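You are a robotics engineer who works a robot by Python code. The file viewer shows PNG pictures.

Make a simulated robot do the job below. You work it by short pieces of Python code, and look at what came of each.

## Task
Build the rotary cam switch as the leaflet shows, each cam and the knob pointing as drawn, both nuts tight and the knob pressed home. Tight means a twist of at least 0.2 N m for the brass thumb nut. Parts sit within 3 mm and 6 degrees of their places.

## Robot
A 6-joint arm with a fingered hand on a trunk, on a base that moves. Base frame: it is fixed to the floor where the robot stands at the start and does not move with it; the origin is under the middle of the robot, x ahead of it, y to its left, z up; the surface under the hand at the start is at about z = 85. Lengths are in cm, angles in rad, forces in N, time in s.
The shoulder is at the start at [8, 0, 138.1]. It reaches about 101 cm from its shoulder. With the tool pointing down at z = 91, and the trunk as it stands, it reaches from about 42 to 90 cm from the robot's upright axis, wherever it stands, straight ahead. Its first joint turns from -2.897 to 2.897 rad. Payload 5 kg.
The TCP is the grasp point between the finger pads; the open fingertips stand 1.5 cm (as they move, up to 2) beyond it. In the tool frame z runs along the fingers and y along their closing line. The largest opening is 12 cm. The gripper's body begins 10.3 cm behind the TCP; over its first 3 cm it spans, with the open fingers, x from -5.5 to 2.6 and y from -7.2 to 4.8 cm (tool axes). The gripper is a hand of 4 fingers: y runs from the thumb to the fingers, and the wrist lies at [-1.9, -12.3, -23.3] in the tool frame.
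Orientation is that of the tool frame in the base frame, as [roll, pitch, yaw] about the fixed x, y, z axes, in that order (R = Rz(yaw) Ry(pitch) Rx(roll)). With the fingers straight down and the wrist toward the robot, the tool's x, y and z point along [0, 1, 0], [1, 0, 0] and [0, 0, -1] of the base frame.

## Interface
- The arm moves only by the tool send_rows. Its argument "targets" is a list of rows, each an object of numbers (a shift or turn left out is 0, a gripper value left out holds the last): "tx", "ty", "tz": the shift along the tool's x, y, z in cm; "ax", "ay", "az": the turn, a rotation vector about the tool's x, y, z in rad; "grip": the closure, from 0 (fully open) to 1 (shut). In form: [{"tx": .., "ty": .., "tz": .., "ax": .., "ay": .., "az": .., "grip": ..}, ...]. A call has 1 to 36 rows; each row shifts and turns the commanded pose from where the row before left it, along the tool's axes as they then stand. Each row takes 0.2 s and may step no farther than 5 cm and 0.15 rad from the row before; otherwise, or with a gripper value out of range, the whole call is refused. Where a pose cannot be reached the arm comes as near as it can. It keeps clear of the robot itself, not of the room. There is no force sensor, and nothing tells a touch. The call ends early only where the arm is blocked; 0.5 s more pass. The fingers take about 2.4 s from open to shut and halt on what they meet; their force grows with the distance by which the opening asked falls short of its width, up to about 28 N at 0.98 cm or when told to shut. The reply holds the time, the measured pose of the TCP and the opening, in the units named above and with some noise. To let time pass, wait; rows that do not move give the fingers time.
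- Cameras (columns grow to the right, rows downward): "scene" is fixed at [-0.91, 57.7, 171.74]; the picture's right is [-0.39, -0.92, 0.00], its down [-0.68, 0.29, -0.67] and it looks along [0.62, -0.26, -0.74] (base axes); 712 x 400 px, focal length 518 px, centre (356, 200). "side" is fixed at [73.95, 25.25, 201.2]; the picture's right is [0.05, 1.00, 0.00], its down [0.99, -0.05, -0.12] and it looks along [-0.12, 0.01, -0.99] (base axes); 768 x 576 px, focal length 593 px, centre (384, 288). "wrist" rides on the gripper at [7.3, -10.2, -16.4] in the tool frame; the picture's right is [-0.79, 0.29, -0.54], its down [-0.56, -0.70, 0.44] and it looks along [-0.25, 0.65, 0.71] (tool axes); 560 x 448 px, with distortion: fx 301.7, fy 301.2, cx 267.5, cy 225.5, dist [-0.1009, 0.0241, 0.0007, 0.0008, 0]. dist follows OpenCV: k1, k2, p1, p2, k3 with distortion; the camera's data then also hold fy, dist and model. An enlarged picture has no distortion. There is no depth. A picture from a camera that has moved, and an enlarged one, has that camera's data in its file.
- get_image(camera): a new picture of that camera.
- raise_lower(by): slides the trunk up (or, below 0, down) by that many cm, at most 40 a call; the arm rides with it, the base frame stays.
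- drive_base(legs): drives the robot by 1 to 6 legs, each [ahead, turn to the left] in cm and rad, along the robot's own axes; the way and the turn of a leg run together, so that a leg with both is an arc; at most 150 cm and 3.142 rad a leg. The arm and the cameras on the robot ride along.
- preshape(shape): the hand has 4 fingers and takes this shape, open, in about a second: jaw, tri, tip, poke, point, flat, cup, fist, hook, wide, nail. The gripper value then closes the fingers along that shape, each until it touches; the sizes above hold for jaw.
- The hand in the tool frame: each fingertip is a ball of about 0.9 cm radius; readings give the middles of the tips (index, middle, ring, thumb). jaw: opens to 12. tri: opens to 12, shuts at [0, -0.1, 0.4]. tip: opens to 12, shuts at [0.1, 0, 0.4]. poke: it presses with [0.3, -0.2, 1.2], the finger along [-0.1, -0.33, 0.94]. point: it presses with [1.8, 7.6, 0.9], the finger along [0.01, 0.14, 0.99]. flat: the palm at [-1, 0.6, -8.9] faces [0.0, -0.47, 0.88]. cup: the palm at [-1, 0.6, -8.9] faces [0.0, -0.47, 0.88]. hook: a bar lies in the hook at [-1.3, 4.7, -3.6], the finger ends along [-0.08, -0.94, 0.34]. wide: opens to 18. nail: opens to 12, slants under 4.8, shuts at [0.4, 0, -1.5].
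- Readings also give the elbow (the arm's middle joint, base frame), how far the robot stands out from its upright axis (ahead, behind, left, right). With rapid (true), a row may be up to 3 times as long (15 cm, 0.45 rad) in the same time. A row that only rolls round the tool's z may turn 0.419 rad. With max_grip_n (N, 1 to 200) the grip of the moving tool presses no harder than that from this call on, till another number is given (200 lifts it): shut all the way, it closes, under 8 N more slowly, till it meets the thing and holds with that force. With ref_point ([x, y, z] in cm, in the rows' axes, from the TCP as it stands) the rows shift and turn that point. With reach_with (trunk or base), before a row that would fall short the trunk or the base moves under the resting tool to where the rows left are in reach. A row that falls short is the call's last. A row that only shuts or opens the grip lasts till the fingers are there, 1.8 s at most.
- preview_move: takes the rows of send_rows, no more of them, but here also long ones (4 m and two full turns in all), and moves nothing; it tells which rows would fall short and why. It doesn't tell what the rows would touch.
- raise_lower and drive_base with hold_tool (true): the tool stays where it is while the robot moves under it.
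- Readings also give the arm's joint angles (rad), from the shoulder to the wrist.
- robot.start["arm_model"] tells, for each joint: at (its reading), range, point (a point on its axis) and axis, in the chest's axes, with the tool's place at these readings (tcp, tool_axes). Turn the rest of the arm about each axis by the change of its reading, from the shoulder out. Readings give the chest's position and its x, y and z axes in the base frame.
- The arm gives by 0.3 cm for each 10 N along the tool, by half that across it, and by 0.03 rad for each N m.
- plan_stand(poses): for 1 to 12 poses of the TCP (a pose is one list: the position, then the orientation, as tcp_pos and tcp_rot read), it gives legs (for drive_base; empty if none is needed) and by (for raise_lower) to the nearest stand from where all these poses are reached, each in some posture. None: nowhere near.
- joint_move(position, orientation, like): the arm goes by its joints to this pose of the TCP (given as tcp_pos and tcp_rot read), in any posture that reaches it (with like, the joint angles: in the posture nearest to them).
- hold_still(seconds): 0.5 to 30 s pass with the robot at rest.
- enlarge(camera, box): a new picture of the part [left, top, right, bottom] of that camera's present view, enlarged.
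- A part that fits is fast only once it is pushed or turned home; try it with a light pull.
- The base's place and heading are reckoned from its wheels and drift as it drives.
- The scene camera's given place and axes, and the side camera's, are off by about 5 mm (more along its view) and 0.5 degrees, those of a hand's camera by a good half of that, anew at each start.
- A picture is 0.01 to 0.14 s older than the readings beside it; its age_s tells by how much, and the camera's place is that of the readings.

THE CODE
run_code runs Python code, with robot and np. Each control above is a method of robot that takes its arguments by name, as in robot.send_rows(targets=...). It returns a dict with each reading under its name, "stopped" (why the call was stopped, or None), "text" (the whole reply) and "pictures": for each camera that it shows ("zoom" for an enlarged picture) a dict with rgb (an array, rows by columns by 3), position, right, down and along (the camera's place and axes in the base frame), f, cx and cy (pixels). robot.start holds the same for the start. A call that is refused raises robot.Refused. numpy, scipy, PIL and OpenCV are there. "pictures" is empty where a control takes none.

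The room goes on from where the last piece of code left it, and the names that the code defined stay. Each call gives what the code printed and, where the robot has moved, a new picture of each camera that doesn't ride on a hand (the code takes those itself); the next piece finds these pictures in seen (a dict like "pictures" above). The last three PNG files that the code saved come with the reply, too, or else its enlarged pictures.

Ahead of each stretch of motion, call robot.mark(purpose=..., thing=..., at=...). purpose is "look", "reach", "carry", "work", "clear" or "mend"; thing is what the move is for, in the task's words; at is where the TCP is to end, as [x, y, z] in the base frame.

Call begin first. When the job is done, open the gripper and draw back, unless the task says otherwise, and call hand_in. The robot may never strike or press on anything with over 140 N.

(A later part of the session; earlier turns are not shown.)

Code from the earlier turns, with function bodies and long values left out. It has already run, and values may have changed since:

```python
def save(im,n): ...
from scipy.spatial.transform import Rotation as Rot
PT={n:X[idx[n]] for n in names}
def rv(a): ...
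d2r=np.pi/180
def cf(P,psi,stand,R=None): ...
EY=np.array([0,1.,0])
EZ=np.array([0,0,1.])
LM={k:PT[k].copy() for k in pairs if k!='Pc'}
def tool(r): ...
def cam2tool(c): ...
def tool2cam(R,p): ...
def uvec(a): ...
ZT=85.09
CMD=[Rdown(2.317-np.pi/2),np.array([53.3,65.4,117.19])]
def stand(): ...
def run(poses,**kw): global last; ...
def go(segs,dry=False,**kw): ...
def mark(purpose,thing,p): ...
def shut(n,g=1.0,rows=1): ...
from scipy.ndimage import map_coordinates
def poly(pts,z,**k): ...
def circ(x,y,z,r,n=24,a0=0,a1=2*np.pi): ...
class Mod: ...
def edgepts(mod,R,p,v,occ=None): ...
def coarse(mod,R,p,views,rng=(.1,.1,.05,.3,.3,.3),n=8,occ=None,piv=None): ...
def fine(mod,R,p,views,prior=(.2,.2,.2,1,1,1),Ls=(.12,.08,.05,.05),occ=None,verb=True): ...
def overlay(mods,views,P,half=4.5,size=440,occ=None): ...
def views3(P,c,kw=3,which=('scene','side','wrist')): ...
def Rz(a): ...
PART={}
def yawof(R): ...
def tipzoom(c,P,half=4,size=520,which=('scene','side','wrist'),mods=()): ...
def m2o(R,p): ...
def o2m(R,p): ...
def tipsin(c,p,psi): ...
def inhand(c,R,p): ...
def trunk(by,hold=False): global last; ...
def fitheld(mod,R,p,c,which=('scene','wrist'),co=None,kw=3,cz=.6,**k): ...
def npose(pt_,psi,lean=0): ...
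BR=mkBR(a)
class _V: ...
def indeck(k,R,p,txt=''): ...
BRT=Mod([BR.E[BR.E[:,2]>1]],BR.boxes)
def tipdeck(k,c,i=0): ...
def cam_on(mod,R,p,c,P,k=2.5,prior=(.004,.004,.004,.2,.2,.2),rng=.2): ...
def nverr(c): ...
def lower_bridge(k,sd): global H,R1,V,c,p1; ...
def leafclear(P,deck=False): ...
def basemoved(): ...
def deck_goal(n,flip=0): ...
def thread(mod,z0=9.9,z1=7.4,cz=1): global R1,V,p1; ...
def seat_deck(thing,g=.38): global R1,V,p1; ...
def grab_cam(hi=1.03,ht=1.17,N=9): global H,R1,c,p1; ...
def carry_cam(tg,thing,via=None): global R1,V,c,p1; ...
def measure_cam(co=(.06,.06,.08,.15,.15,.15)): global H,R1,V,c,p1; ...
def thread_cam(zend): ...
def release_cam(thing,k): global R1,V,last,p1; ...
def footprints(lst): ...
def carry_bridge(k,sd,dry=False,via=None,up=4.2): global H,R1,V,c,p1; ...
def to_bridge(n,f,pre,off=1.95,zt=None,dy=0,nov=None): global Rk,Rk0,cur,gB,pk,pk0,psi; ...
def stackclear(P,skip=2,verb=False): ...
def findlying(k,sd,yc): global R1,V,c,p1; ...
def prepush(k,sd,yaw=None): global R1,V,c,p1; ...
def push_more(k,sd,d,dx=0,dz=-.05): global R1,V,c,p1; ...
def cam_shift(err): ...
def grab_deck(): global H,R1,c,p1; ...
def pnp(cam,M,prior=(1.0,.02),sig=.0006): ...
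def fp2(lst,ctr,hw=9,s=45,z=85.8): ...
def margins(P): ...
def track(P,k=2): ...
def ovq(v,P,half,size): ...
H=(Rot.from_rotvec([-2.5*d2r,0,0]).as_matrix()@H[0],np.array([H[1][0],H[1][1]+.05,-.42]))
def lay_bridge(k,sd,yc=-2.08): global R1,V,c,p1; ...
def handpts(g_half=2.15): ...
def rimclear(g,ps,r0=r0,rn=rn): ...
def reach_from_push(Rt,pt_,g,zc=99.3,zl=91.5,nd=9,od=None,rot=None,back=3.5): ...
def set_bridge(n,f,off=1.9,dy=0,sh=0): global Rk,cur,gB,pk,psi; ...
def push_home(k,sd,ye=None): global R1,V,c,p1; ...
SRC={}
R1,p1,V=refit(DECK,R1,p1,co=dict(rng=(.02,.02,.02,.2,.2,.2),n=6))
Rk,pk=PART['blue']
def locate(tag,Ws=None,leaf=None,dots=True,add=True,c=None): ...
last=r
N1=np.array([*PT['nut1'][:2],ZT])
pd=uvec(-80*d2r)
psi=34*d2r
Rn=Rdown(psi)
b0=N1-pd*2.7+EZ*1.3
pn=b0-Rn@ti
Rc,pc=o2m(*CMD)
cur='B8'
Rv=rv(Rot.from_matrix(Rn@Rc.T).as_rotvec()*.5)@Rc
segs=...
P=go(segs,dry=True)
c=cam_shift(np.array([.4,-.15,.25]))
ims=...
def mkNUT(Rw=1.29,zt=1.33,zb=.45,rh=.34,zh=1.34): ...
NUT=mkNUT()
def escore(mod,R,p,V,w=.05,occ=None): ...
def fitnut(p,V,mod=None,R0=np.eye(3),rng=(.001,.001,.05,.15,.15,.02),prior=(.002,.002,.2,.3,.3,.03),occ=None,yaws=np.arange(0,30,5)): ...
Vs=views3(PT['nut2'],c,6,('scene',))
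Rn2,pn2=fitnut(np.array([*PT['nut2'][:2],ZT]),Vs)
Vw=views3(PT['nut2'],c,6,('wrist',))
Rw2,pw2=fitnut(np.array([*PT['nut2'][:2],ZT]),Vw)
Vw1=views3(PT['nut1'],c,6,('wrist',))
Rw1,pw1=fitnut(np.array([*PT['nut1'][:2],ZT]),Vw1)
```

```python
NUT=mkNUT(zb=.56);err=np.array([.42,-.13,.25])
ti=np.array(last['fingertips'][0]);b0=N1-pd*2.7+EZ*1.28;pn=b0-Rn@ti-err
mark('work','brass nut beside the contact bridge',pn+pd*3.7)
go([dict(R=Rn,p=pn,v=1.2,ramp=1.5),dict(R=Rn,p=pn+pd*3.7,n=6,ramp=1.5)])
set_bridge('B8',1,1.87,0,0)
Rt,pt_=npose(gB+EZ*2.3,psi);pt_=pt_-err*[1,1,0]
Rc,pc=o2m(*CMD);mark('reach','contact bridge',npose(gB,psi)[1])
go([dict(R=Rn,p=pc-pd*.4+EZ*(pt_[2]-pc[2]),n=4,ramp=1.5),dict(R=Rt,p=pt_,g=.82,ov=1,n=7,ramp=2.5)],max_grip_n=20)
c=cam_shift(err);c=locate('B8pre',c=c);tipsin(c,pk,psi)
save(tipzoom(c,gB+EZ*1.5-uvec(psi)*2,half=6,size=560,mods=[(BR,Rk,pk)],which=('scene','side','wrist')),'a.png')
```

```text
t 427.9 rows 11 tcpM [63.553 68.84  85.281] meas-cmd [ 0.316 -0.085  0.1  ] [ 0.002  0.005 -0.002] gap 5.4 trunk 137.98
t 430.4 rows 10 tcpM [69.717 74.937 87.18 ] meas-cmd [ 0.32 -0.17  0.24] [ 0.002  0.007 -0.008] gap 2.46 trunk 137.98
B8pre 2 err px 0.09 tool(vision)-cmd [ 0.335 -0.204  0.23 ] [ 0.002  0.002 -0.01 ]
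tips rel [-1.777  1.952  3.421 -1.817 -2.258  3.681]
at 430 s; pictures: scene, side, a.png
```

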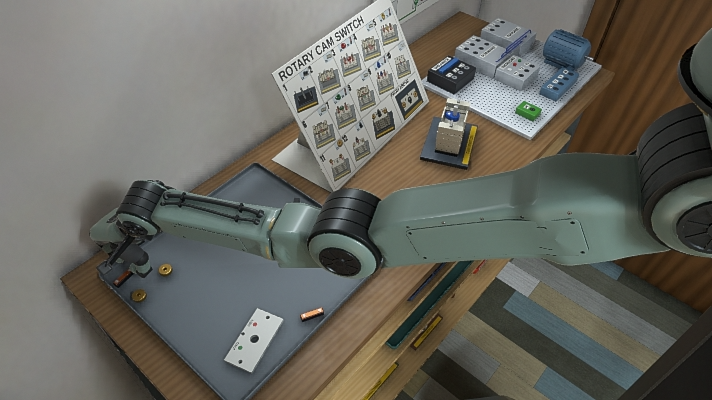

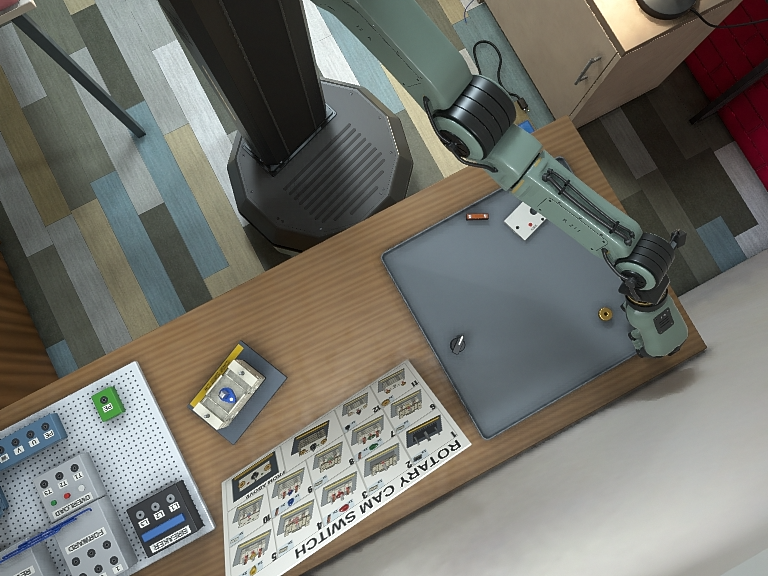

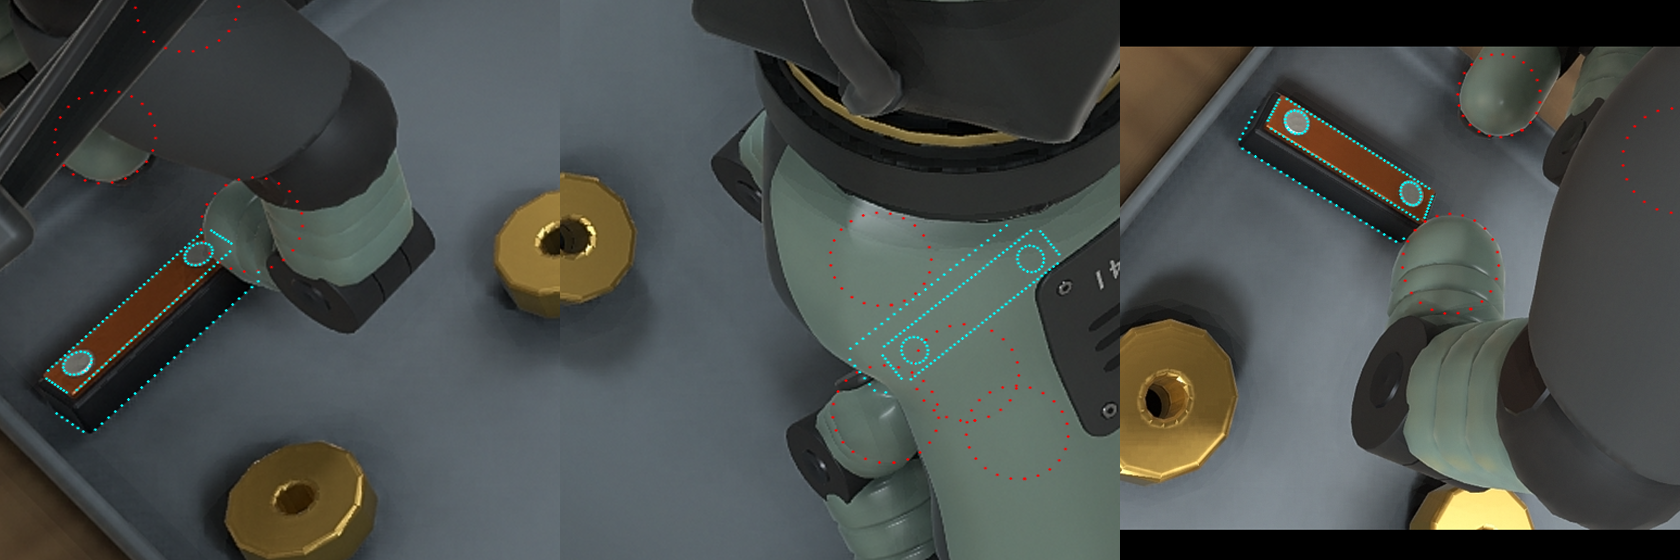

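```python
Rg,pg=npose(gB-EZ*.03,psi);print(cf(m2o(Rg,pg-nverr(c))[1],0,stand(),m2o(Rg,pg)[0]))
def grab_bridge(lift=1.5):
    global c,H,R1,p1
    err=nverr(c);Dv=cam2tool(c)[0]@o2m(*CMD)[0].T;Rg,pg=npose(gB-EZ*.03,psi)
    go([dict(R=Rg,p=pg-err,v=1.0,ramp=2)])
    r=shut(5);print(r['fingertips'])
    for k in(cur+'a',cur+'b'):LM.pop(k,None)
    Rc,pc=o2m(*CMD);r=go([dict(R=Rc,p=pc+EZ*lift,n=3,ramp=1)]);print(r['fingertips'])
    Rc,pc=o2m(*CMD);c=tool2cam(Dv@Rc,pc+err)
    R1,p1,V=fitheld(BR,Rz(.03)@Rk,pk+EZ*lift-uvec(psi)*.25,c,which=('wrist',),kw=4,co=(.05,.05,.06,.15,.15,.1),prior=(.03,.05,.1,.3,.3,.1))
    H=inhand(c,R1,p1);print(p1-pk,Rot.from_matrix(Rk.T@R1).as_rotvec()/d2r,'H',H[1],Rot.from_matrix(H[0]@np.diag([1,-1,-1])).as_rotvec()/d2r)
    save(overlay([(BR,R1,p1)],V,p1+EZ*.6,3.2,420),'a.png')
grab_bridge()
```

```text
{'ok': np.float64(0.02111744707907498), 'q2': np.float64(0.5755127269019839), 'q4': np.float64(0.32111744707907497), 'q6': np.float64(0.7248830111257796), 'E': array([ 39.728,  41.469, 119.719]), 'D': np.float64(74.9921584180889)}
t 432.0 rows 5 tcpM [69.983 75.295 85.207] meas-cmd [0.506 0.112 0.825] [ 0.015 -0.009 -0.009] gap 2.16 trunk 137.99
t 433.7 rows 1 tcpM [70.122 75.398 85.047] meas-cmd [0.646 0.212 0.665] [ 0.01  -0.007 -0.009] gap 0.68 trunk 137.99
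[[0.49, 1.1, -1.44], [-1.12, -0.44, -6.35], [-3.33, -0.76, -7.09], [0.26, -1.55, -1.69]]
t 434.6 rows 3 tcpM [69.776 75.02  85.998] meas-cmd [ 0.295 -0.161  0.118] [ 0.003 -0.001 -0.007] gap 0.61 trunk 137.93
[[0.49, 1.1, -1.44], [-1.07, -0.32, -6.7], [-3.33, -0.53, -7.58], [0.3, -1.41, -1.7]]
fit n [68] med 0.1 sd [0.032 0.03  0.023 0.047 0.02  0.077]
[-0.021 -0.03   1.438] [1.757 5.632 5.524] H [ 2.157 -0.055 -0.413] [ 1.726 -5.782 -6.078]
at 435 s; pictures: scene, side, a.png
```

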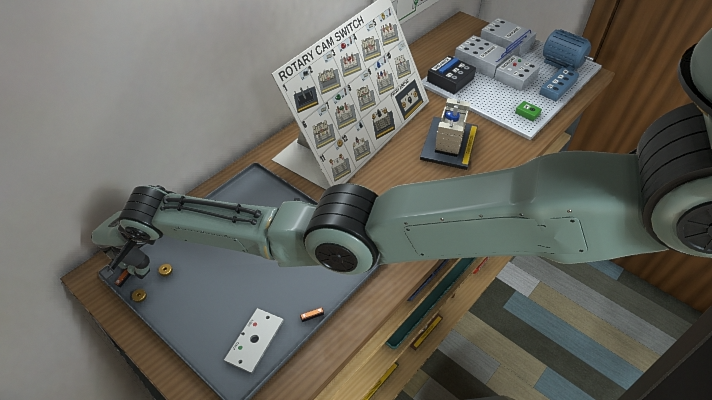

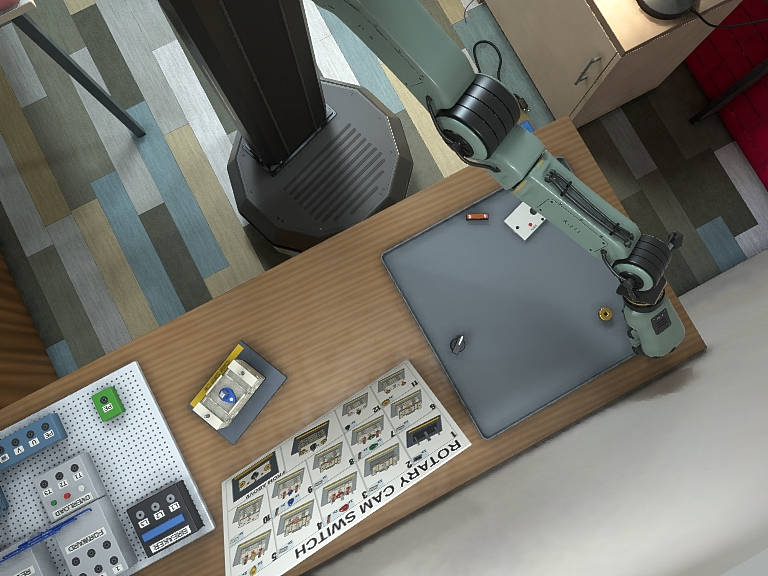

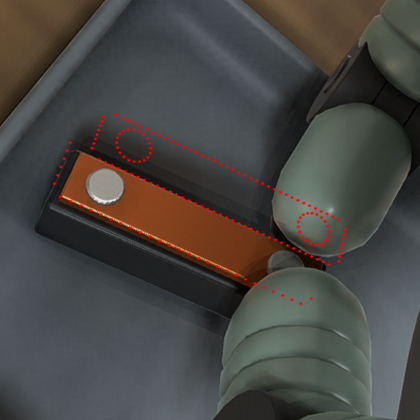

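```python
print(last['text'][:900])
V=views3(pk+EZ*1.5,c,4,('scene','wrist'));best=[]
for dz in(0,.5,1.0,1.4):
    for pit in(0,8,16):
        R2,p2=coarse(BRT,Rz(.04)@Rk@rv(EY*pit*d2r),pk+EZ*dz-uvec(psi)*.1,V,rng=(.05,.05,.06,.2,.2,.2),n=3);best.append((escore(BRT,R2,p2,V),R2,p2))
best.sort(key=lambda b:-b[0]);print([round(b[0]) for b in best])
R1,p1=fine(BRT,best[0][1],best[0][2],V,prior=(.1,.1,.1,.3,.3,.3))
Hn=inhand(c,R1,p1);print(p1-pk,Rot.from_matrix(Rk.T@R1).as_rotvec()/d2r,'H',Hn[1],Rot.from_matrix(Hn[0]@np.diag([1,-1,-1])).as_rotvec()/d2r)
save(overlay([(BR,R1,p1)],V,p1+EZ*.6,3.2,600),'a.png')
```

```text
t: 434.6
tcp_pos: [70.09, 74.08, 86.29]
tcp_rot: [3.141, 0.0, 2.149]
finger_gap: 0.61
shape: nail
fingertips: [[0.49, 1.1, -1.44], [-1.07, -0.32, -6.7], [-3.33, -0.53, -7.58], [0.3, -1.41, -1.7]]
joint angles: [-0.113, 0.955, 0.0, 0.49, -0.229, -0.833, 0.382]
elbow: [39.25, 40.78, 117.49]
joints allow a turn about the tool's z of: [0.175, -0.349]
trunk travel left (down, up): [-65.9, 18.1]
robot x, y, heading: [9.74, 8.44, 0.746]
stands out: [95.3, 29.6, 33.8, 33.8]
chest position: [10.11, 8.37, 137.93]
chest axes: [[0.7347, 0.6784, 0.0], [-0.6784, 0.7347, -0.0001], [0.0, 0.0001, 1.0]]
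[2017, 2017, 2012, 2011, 2011, 2009, 2006, 1526, 1081, 1074, 1068, 1059]
fit n [98, 107] med 0.23 sd [0.017 0.016 0.013 0.023 0.025 0.03 ]
[ 0.183 -0.261  0.344] [-6.306 13.096  1.867] H [ 1.85  -0.014  0.68 ] [ -6.379 -13.207  -2.428]
at 435 s; pictures: a.png
```

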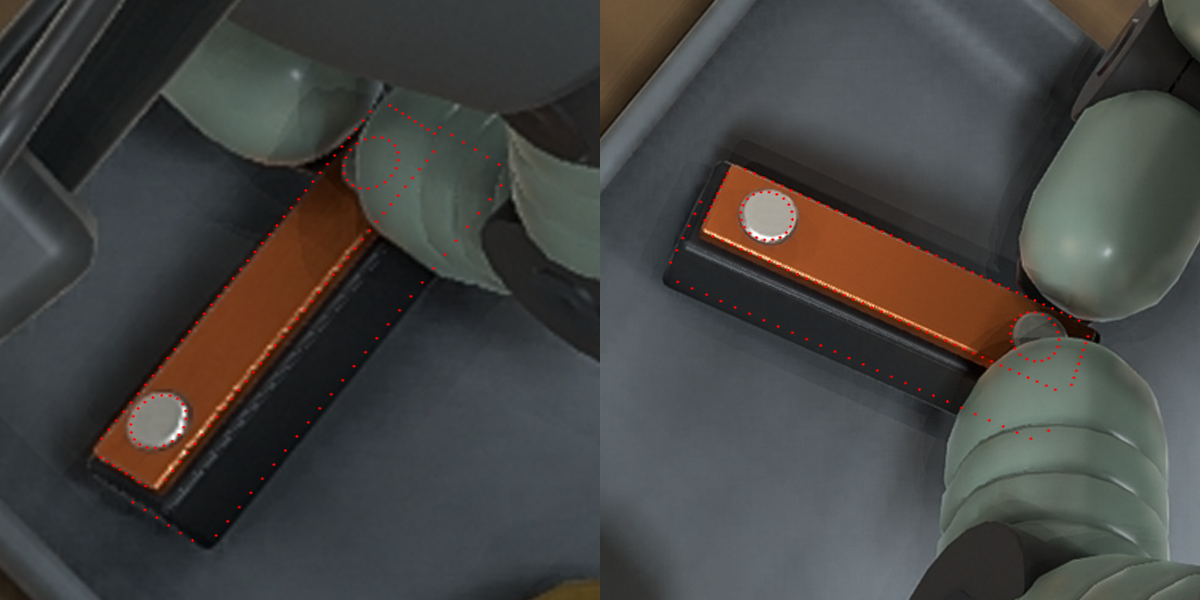

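```python
mark('mend','contact bridge',npose(gB,psi)[1]);err=nverr(c);Dv=cam2tool(c)[0]@o2m(*CMD)[0].T
trunk(-.9);run([(CMD[0],CMD[1],.82)],max_grip_n=20)
Rc,pc=o2m(*CMD);c=tool2cam(Dv@Rc,pc+err)
V=views3(pk+EZ*.6,c,4,('scene',));R2,p2=coarse(BRT,Rk,pk,V,rng=(.001,.001,.06,.25,.25,.001),n=8);R2,p2=fine(BR,R2,p2,V,prior=(.001,.001,.1,.3,.3,.001));print(p2-pk,(yawof(R2)-yawof(Rk))/d2r)
c=cam_on(BR,R2,p2,c,p2+EZ,k=4,prior=(.002,.002,.002,.2,.2,.1),rng=.15);print(nverr(c),err);tipsin(c,p2,psi)
save(tipzoom(c,gB+EZ*1,half=4,size=560,mods=[(BR,R2,p2)],which=('scene','wrist')),'a.png')
```

```text
t 435.5 trunk [10.06, 8.27, 137.23] meas-cmd [0.375 0.029 0.278] [ 0.003 -0.001 -0.007] None
t 436.9 rows 1 tcpM [69.814 75.213 85.297] meas-cmd [0.335 0.029 0.318] [ 0.004 -0.003 -0.009] gap 2.39 trunk 137.23
fit n [150] med 0.75 sd [0.001 0.002 0.004 0.006 0.007 0.001]
[-0.056 -0.142  0.   ] 3.028187029803015
[ 0.621 -0.061  0.003] [ 0.335 -0.204  0.23 ]
tips rel [-1.74   2.724  1.305 -1.827 -1.603  1.582]
at 437 s; pictures: scene, side, a.png
```

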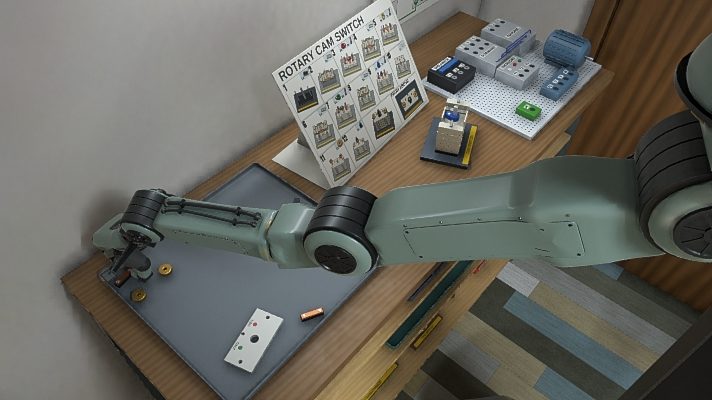

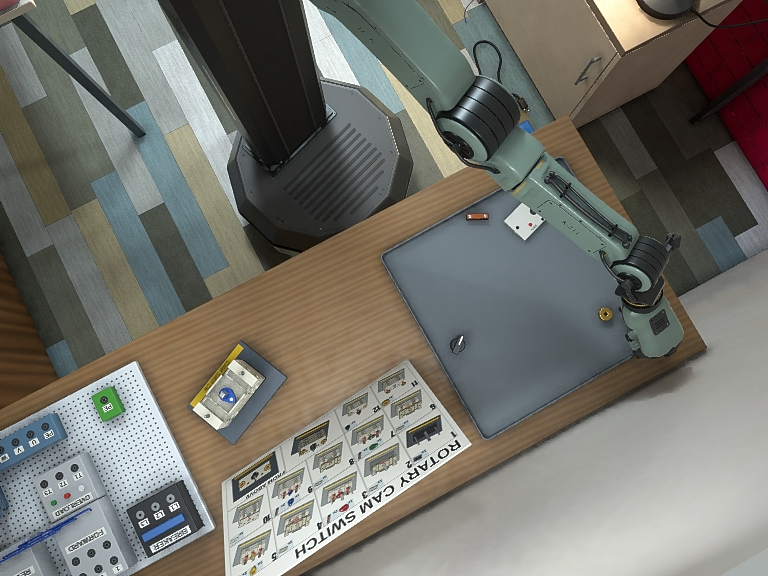

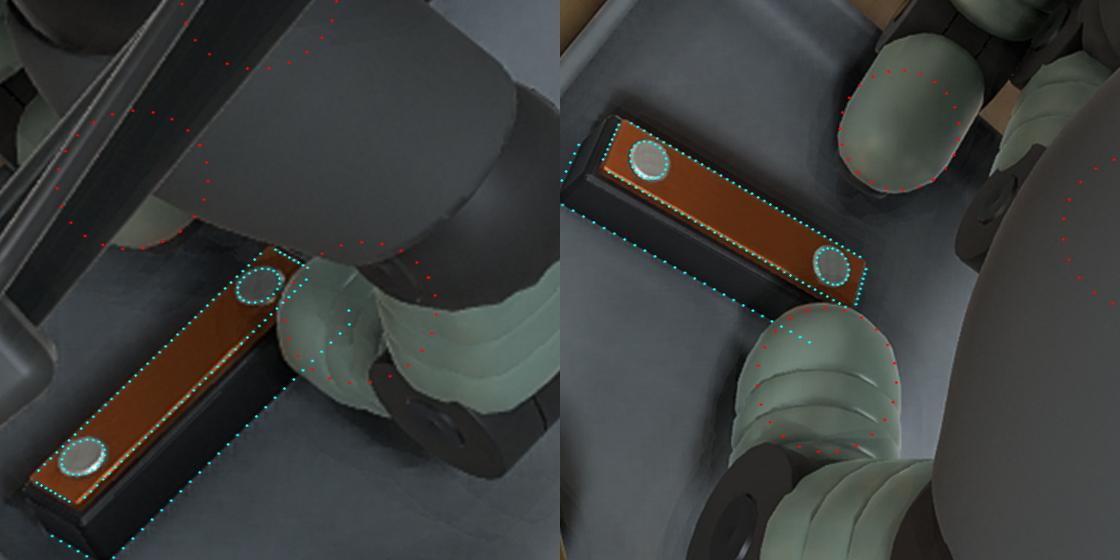

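```python
PART['B8']=(R2@Rz(np.pi),p2);set_bridge('B8',1,1.87,0,.1);psi-=2*d2r
Rc,pc=o2m(*CMD);c=tool2cam(Dv@Rc,pc+np.array([.42,-.13,.3]));tipsin(c,pk,psi)
Rg,pg=npose(gB-EZ*.03,psi);print(pg-nverr(c)-pc,cf(m2o(Rg,pg-nverr(c))[1],0,stand(),m2o(Rg,pg)[0])['q4'],cf(CMD[1],0,stand(),CMD[0])['q4'],psi/d2r)
mark('reach','contact bridge',pg)
def grab_bridge(lift=1.5):
    global c,H,R1,p1
    err=nverr(c);Dv=cam2tool(c)[0]@o2m(*CMD)[0].T;Rg,pg=npose(gB-EZ*.03,psi)
    r=go([dict(R=Rg,p=pg-err,v=1.0,ramp=2)])
    if (tool(r)[1]-CMD[1])[2]>err[2]+.25:raise RuntimeError('high')
    r=shut(5);print(r['fingertips'])
    for k in(cur+'a',cur+'b'):LM.pop(k,None)
    Rc,pc=o2m(*CMD);r=go([dict(R=Rc,p=pc+EZ*lift,n=3,ramp=1)]);print(r['fingertips'])
    Rc,pc=o2m(*CMD);c=tool2cam(Dv@Rc,pc+err)
    R1,p1,V=fitheld(BR,Rz(.03)@Rk,pk+EZ*lift-uvec(psi)*.25,c,which=('wrist',),kw=4,co=(.05,.05,.06,.15,.15,.1),prior=(.03,.05,.1,.3,.3,.1))
    H=inhand(c,R1,p1);print(p1-pk,Rot.from_matrix(Rk.T@R1).as_rotvec()/d2r,'H',H[1],Rot.from_matrix(H[0]@np.diag([1,-1,-1])).as_rotvec()/d2r)
    save(overlay([(BR,R1,p1)],V+views3(p1+EZ*.6,c,4,('scene',)),p1+EZ*.6,3.2,420),'a.png')
grab_bridge()
```

```text
tips rel [-1.739  2.473  1.629 -1.7   -1.858  1.849]
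[ 0.023 -0.097 -0.668] 0.4253307233760948 0.4662504730567867 35.38889817040031
!! t: 437.7
tcp_pos: [70.53, 74.2, 85.49]
tcp_rot: [3.127, -0.004, 2.164]
finger_gap: 2.3
shape: nail
fingertips: [[0.4, 2.0, -1.47], [-1.07, -0.35, -5.51], [-3.32, -0.78, -6.47], [0.32, -2.07, -1.66]]
joint angles: [-0.108, 0.97, 0.0, 0.449, -0.22, -0.787, 0.367]
elbow: [39.08, 40.9, 117.3]
joints allow a turn about the tool's z of: [0.175, -0.349]
trunk travel left (down, up): [-65.0, 19.0]
robot x, y, heading: [9.73, 8.44, 0.746]
stands out: [96.3, 29.6, 33.8, 33.8]
chest position: [10.02, 8.24, 137.19]
chest axes: [[0.7348, 0.6783, 0.0013], [-0.6783, 0.7348, 0.0002], [-0.0008, -0.001, 1.0]]
Traceback (most recent call last):
  File "code168", line 18, in <module>
    grab_bridge()
    ~~~~~~~~~~~^^
  File "code168", line 9, in grab_bridge
    r=go([dict(R=Rg,p=pg-err,v=1.0,ramp=2)])
  File "code19", line 56, in go
    return run(P,**kw)
  File "code19", line 46, in run
    print('!!',r['text']);raise RuntimeError('stopped')
                          ^^^^^^^^^^^^^^^^^^^^^^^^^^^^^
RuntimeError: stopped
at 438 s; pictures: scene, side
```

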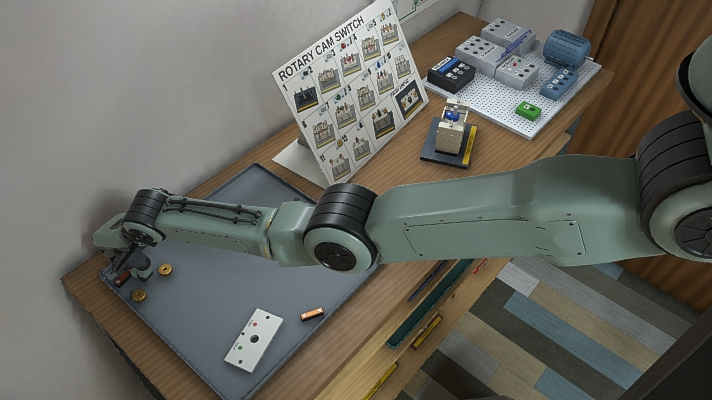

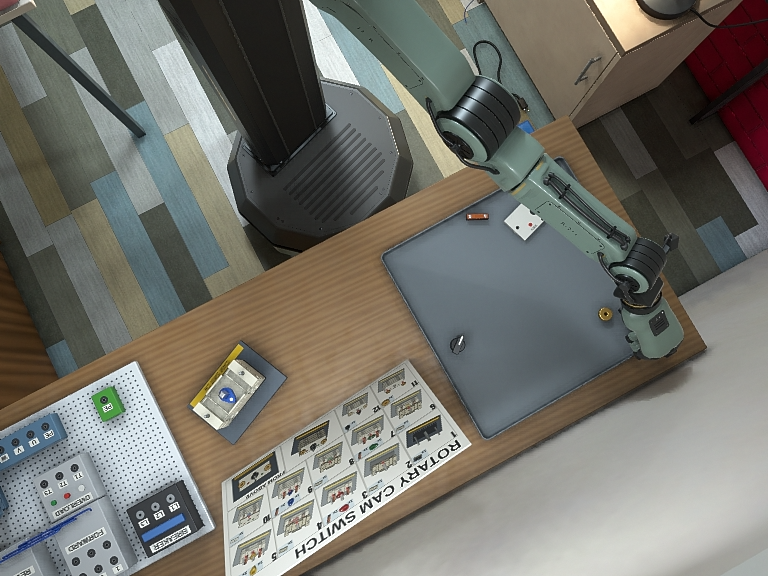

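```python
Rm,pm=o2m(*tool(last));c=tool2cam(Rm,pm)
Pq=pm+Rm@np.array([0,3.5,-2])
save(tipzoom(c,Pq,half=4.5,size=600,which=('scene','side','wrist')),'a.png')
print(tool(last)[1]-CMD[1],Rot.from_matrix(tool(last)[0]@CMD[0].T).as_rotvec())
```

```text
[0.713 0.057 0.885] [ 0.014 -0.01  -0.01 ]
at 438 s; pictures: a.png
```

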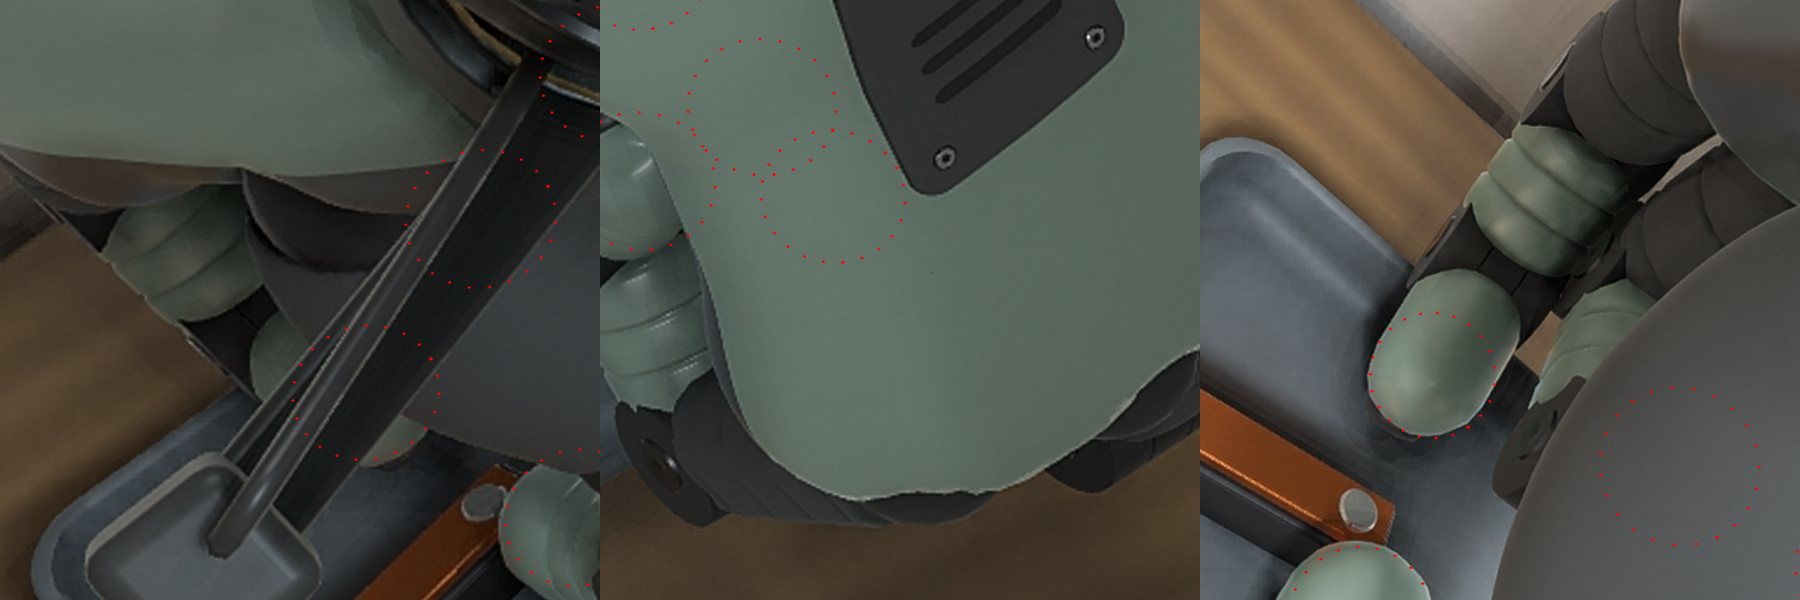

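```python
Rc,pc=o2m(*CMD);u=uvec(psi);mark('mend','contact bridge',pc-u*2)
go([dict(R=Rc,p=pc+EZ*.72,n=2)])
r=shut(5);print(r['fingertips'])
Rc,pc=o2m(*CMD);go([dict(R=Rc,p=pc-u*2.0,n=5,ramp=1.5)]);run([(CMD[0],CMD[1],.82)],max_grip_n=20)
Rc,pc=o2m(*CMD);c=tool2cam(Dv@Rc,pc+np.array([.38,-.13,.28]))
pe=pk-u*2.2;V=views3(pe+EZ*.6,c,4,('scene','wrist'));best=[]
for a in(-12,-6,0,6):
    D=Rz(a*d2r);R2,p2=coarse(BRT,D@Rk,gB-u*2.3+D@(pk-gB),V,rng=(.001,.001,.06,.25,.25,.001),n=3);best.append((escore(BRT,R2,p2,V),R2,p2))
_,R2,p2=max(best,key=lambda b:b[0]);R2,p2=fine(BR,R2,p2,V[:1],prior=(.001,.001,.1,.3,.3,.001));print(p2-pk,(yawof(R2)-yawof(Rk))/d2r)
c2=cam_on(BR,R2,p2,c,p2+EZ,k=4,prior=(.002,.002,.002,.2,.2,.003),rng=.1);print(nverr(c2));tipsin(c2,p2,yawof(R2)-np.pi/2)
save(tipzoom(c2,p2+EZ*1,half=5.5,size=560,mods=[(BR,R2,p2)],which=('scene','wrist')),'a.png')
```

```text
t 438.6 rows 2 tcpM [69.867 75.003 85.337] meas-cmd [ 0.363 -0.085  0.306] [ 0.007 -0.003 -0.002] gap 2.12 trunk 137.17
t 440.1 rows 1 tcpM [69.817 74.972 85.216] meas-cmd [ 0.313 -0.115  0.186] [-0.     0.005 -0.001] gap 0.33 trunk 137.18
[[0.46, 0.88, -1.41], [-1.12, -0.38, -6.22], [-3.28, -0.84, -6.96], [0.33, -1.54, -1.63]]
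t 441.4 rows 5 tcpM [68.24  73.847 85.213] meas-cmd [ 0.367 -0.082  0.183] [ 0.     0.003 -0.003] gap 0.33 trunk 137.18
t 442.9 rows 1 tcpM [68.24  73.867 85.213] meas-cmd [ 0.367 -0.062  0.183] [ 0.002  0.003 -0.001] gap 2.19 trunk 137.18
fit n [149] med 0.71 sd [0.001 0.001 0.004 0.005 0.005 0.001]
[-1.926 -1.38   0.   ] 1.8995165709719841
[ 0.467 -0.095  0.088]
tips rel [-1.918  2.464  1.386 -1.776 -1.591  1.68 ]
at 443 s; pictures: scene, side, a.png
```

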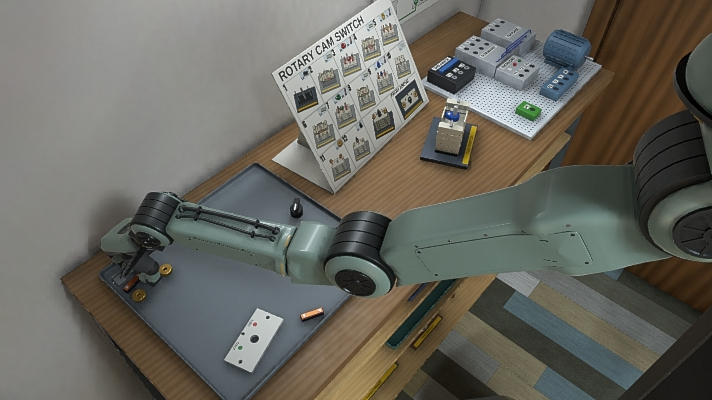

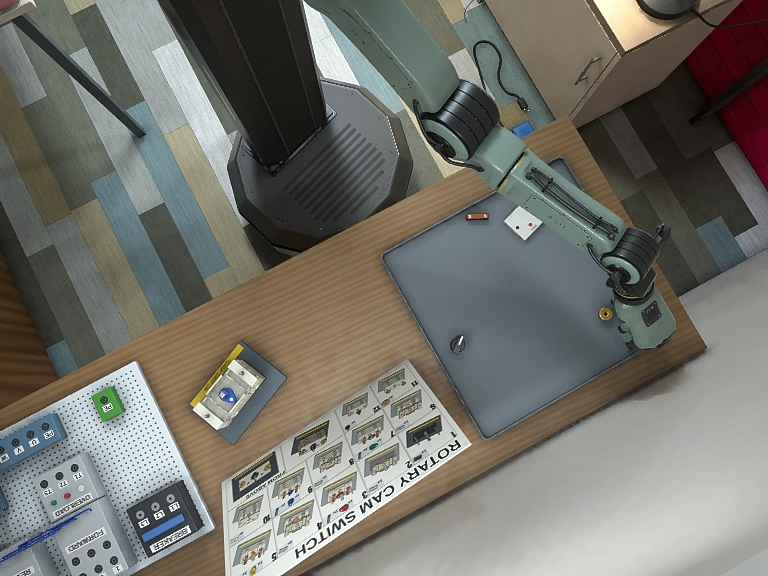

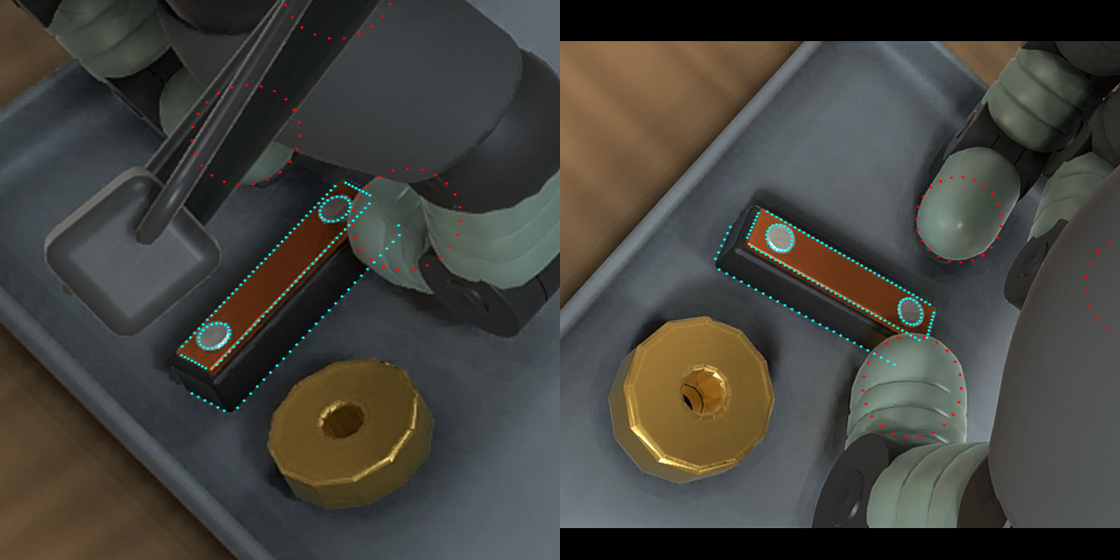

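```python
PART['B8']=(R2@Rz(np.pi),p2);set_bridge('B8',1,1.87,-2.5,.12)
Rc,pc=o2m(*CMD);c=tool2cam(Dv@Rc,pc+np.array([.41,-.1,.19]));tipsin(c,pk,psi)
mark('reach','contact bridge',npose(gB,psi)[1]);grab_bridge()
```

```text
tips rel [-1.8    2.485  1.511 -1.761 -1.577  1.751]
t 443.7 rows 3 tcpM [68.123 73.697 84.592] meas-cmd [ 0.464 -0.037  0.171] [ 0.003  0.001 -0.009] gap 2.19 trunk 137.18
t 445.2 rows 1 tcpM [68.133 73.647 84.552] meas-cmd [ 0.474 -0.087  0.131] [ 0.001  0.002 -0.009] gap 0.6 trunk 137.18
[[0.63, 0.97, -1.43], [-1.23, -0.43, -6.16], [-3.24, -0.8, -7.19], [0.28, -1.6, -1.67]]
t 446.3 rows 3 tcpM [68.123 73.604 85.874] meas-cmd [ 0.463 -0.13  -0.046] [ 0.001  0.002 -0.009] gap 0.55 trunk 137.18
[[0.58, 0.98, -1.4], [-1.22, -0.25, -6.69], [-3.28, -0.72, -7.59], [0.3, -1.45, -1.72]]
fit n [140] med 0.21 sd [0.009 0.007 0.006 0.034 0.008 0.043]
[-0.27  -0.116  1.603] [1.933 1.618 1.44 ] H [ 2.233 -0.509 -0.578] [ 1.89  -1.811 -4.494]
at 446 s; pictures: scene, side, a.png
```

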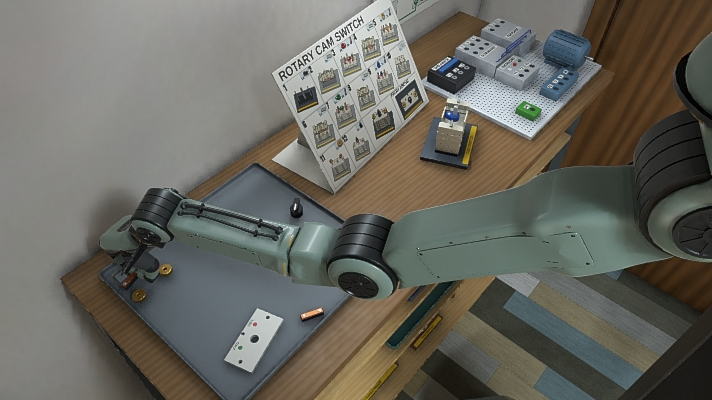

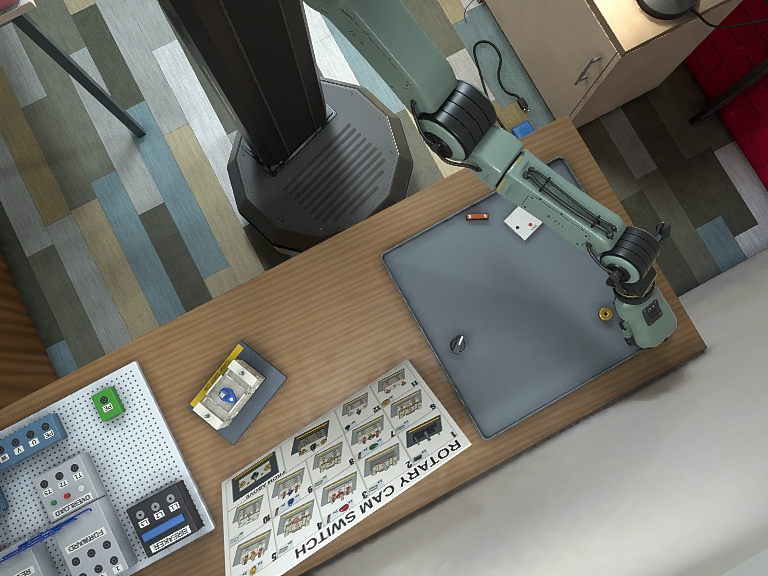

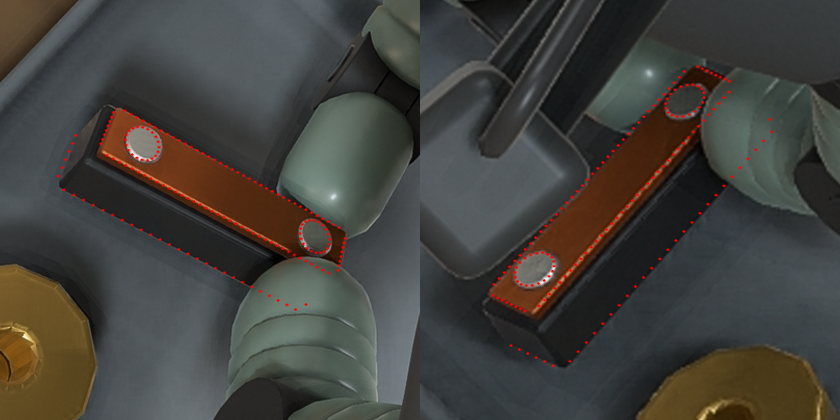

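```python
H=(H[0],H[1]+[-.04,.08,.12])
P=carry_bridge(3,1,True,(66,33));print(track(P),margins(P))
if leafclear(P)>2 and min(margins(P))>0:carry_bridge(3,1,False,(66,33))
else:save(np.zeros((8,8,3),'u1'),'a.png')
```

```text
rows 32 margin,elbow (np.float64(0.24411875744539246), np.float64(98.88477515039986)) max step 4.580374225229883 0.08986575093391871
posts -0.05 leaf 7.3 [[-24.4, 14.0, 10.6], [-17.5, 10.0, 11.0], [-10.6, 5.9, 11.0], [-3.7, 1.8, 11.0], [1.5, -1.4, 10.9], [3.3, -2.4, 10.0], [3.3, -2.4, 8.1]]
[[67.7, 73.7, 86.3], [67.6, 73.3, 88.7], [67.5, 70.2, 90.2], [67.3, 64.3, 91.0], [67.0, 58.1, 92.1], [66.8, 51.8, 93.2], [66.5, 45.5, 94.2], [66.4, 38.8, 95.3], [67.3, 30.3, 96.3], [69.3, 21.7, 97.3], [71.4, 14.2, 97.8], [73.6, 6.7, 97.8], [75.8, -0.9, 97.8], [77.4, -6.5, 97.8], [78.0, -8.4, 96.8], [78.0, -8.4, 94.9]] [0.52, 0.55, 0.62, 0.7, 0.8, 0.74, 0.68, 0.62, 0.57, 0.52, 0.47, 0.43, 0.4, 0.36, 0.33, 0.3, 0.27, 0.26, 0.25, 0.24, 0.25, 0.27, 0.28, 0.3, 0.33, 0.35, 0.37, 0.39, 0.41, 0.43, 0.45, 0.45]
rows 32 margin,elbow (np.float64(0.24411875744539246), np.float64(98.88477515039986)) max step 4.580374225229883 0.08986575093391871
posts -0.05 leaf 7.3 [[-24.4, 14.0, 10.6], [-17.5, 10.0, 11.0], [-10.6, 5.9, 11.0], [-3.7, 1.8, 11.0], [1.5, -1.4, 10.9], [3.3, -2.4, 10.0], [3.3, -2.4, 8.1]]
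t 453.0 rows 32 tcpM [77.952 -8.611 94.676] meas-cmd [-0.003 -0.205 -0.01 ] [ 0.003  0.001 -0.003] gap 0.57 trunk 137.18
[[0.42, 1.08, -1.51], [-1.22, -0.25, -6.69], [-3.27, -0.63, -7.59], [0.17, -1.59, -1.67]]
 in deck: pos [ 3.262 -2.602  2.634] roll,pitch,yaw [ 0.6  7.7 -1.5]
  verr [-0.105 -0.169  0.161] slip [-0.011  0.02  -0.028] [ 0.449  0.446 -1.334]
at 453 s; pictures: scene, side, a.png
```

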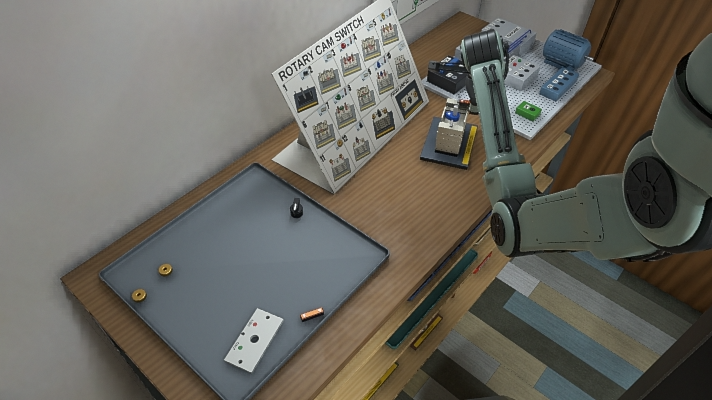

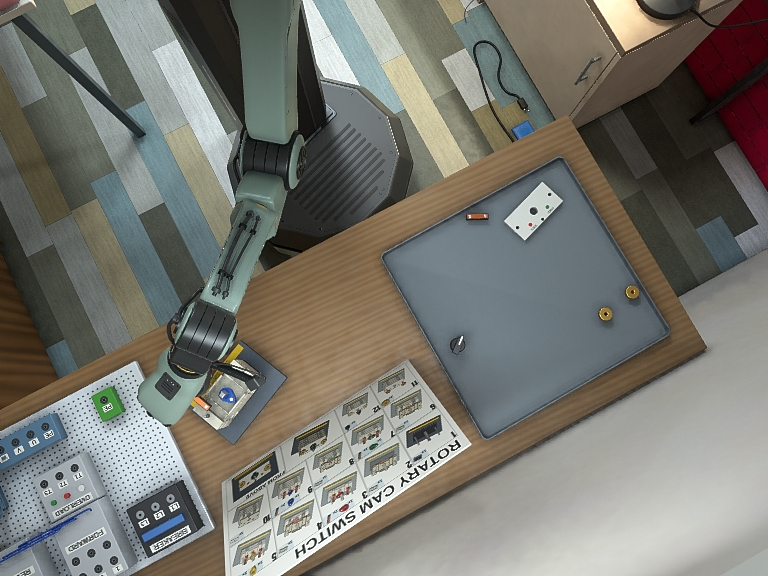

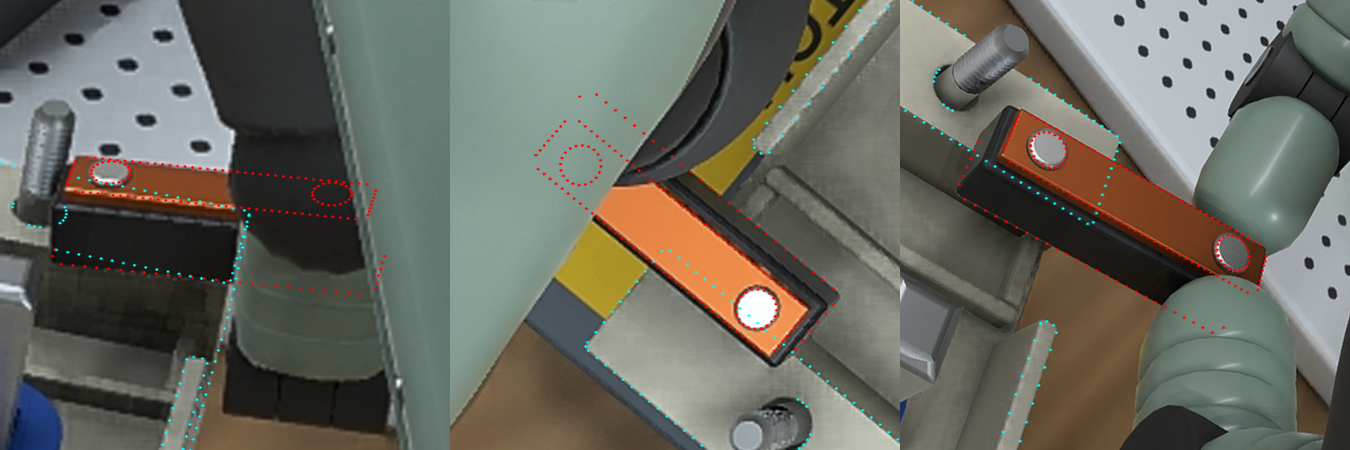

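```python
lower_bridge(3,1);q,a=indeck(3,R1,p1)
if abs(q[0]-3.27)<.16 and abs(q[2]-1.17)<.15 and abs(a[2])<2.5 and abs(a[0])<4:lay_bridge(3,1,-2.09)
```

```text
t 454.3 rows 5 tcpM [78.378 -8.201 93.074] meas-cmd [ 0.136 -0.023 -0.145] [ 0.005  0.003 -0.004] gap 0.58 trunk 137.18
 in deck: pos [ 3.359 -2.129  1.14 ] roll,pitch,yaw [0.2 7.  0.3]
  verr [ 0.018 -0.134  0.152] slip [0.016 0.01  0.021] [ 0.022 -0.516  0.476]
 in deck: pos [ 3.359 -2.129  1.14 ] roll,pitch,yaw [0.2 7.  0.3]
deck in base frame: pos [ 0.036 -0.004  5.397] rpy deg [-0.01 -0.02 -0.13]
 in deck: pos [ 3.348 -2.129  1.153] roll,pitch,yaw [0.2 7.  0.3]
t 455.2 rows 3 tcpM [78.319 -8.281 92.793] meas-cmd [ 0.111 -0.184 -0.065] [ 0.004 -0.003 -0.   ] gap 0.58 trunk 137.23
t 456.7 rows 1 tcpM [78.309 -8.272 92.813] meas-cmd [ 0.101 -0.174 -0.045] [ 0.005 -0.004 -0.   ] gap 2.27 trunk 137.23
deck in base frame: pos [ 0.036 -0.003  5.407] rpy deg [-0.04 -0.07 -0.1 ]
scan y -2.19
 in deck: pos [ 3.318 -2.168  0.776] roll,pitch,yaw [-0.2  9.8 -0.8]
at 457 s; pictures: scene, side, a.png
```

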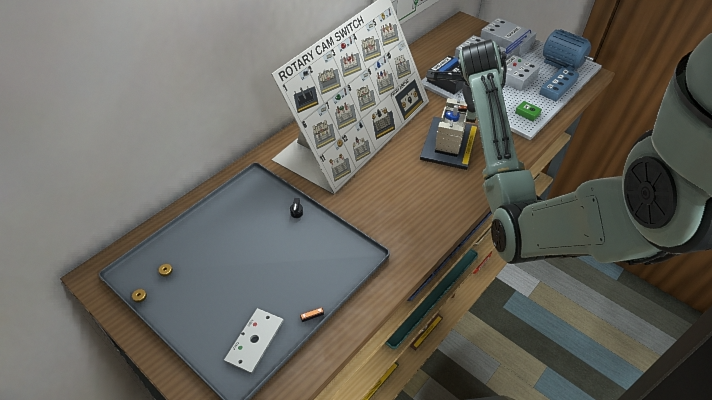

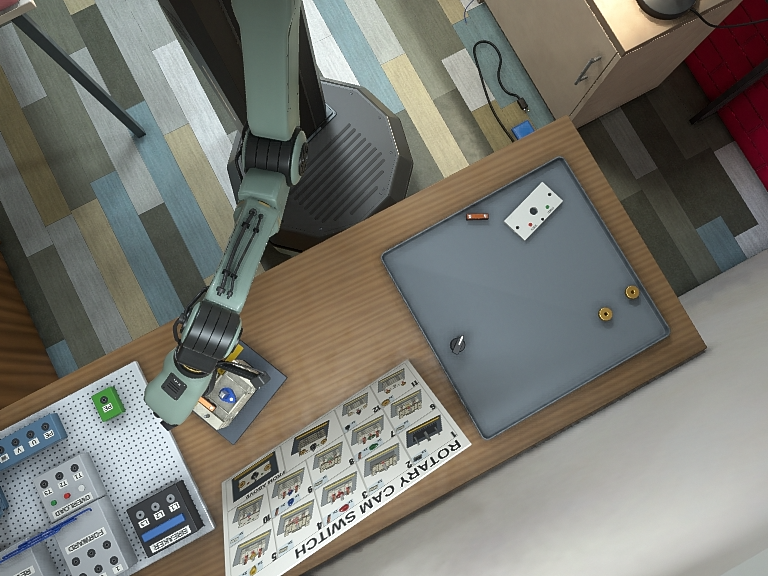

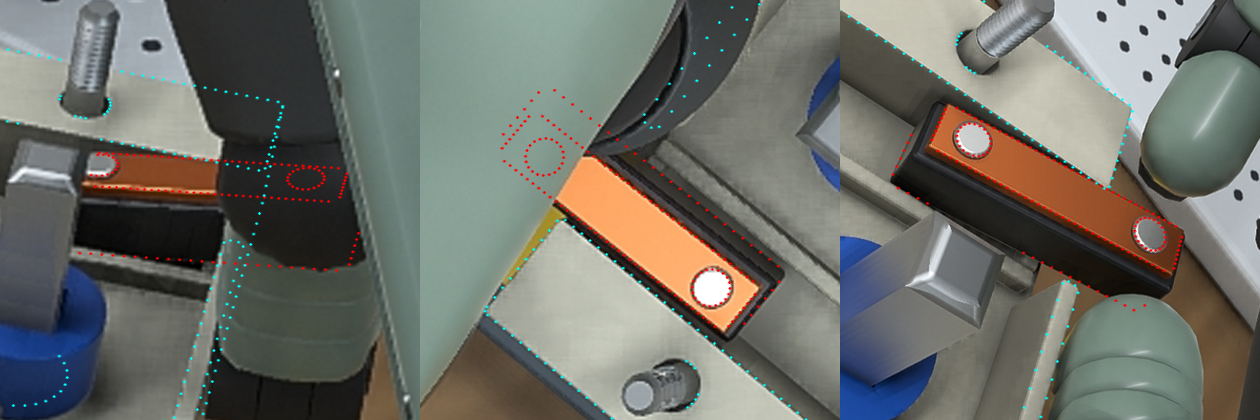

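```python
prepush(3,1);q,a=indeck(3,R1,p1);tq=tipdeck(3,c)
if abs(q[0]-3.27)<.15 and -2.4<q[1]<-.3 and abs(a[2])<2.5 and tq[1]<-5.4:push_home(3,1,-3.27)
```

```text
[-5.0, -6.2, -7.0, -7.7, -8.1, -8.3, -8.4, -8.6, -8.9, -9.1, -9.4, -9.7, -9.8, -9.9]
[-5.0, -6.2, -7.0, -7.7, -7.9, -7.8, -7.5, -7.1, -6.6, -6.0, -5.6, -5.6, -5.6, -5.6]
t 460.0 rows 14 tcpM [ 70.972 -11.698  94.456] meas-cmd [ 0.205 -0.038 -0.025] [ 0.001 -0.    -0.   ] gap 11.85 trunk 137.23
[[0.09, 6.82, 0.27], [-1.13, -0.38, -5.5], [-3.32, -0.8, -6.45], [0.0, -6.81, 0.31]]
 in deck: pos [ 3.329 -2.143  0.781] roll,pitch,yaw [-1.2  9.7 -0.9]
[ 3.051 -5.58   1.893] [ 0.118 -0.122  0.144]
 in deck: pos [ 3.329 -2.143  0.781] roll,pitch,yaw [-1.2  9.7 -0.9]
t 461.8 rows 7 tcpM [72.43  -9.943 94.21 ] meas-cmd [ 0.198 -0.07   0.001] [ 0.001 -0.    -0.   ] gap 11.33 trunk 137.23
deck in base frame: pos [ 0.036 -0.006  5.4  ] rpy deg [-0.06 -0.06 -0.07]
 in deck: pos [ 3.298 -0.196  0.61 ] roll,pitch,yaw [-1.   5.3 -1.6]
[ 2.901 -3.377  1.5  ] [ 0.082 -0.185  0.179] [0.16, 6.75, 0.42]
at 468 s; pictures: scene, side, a.png
```

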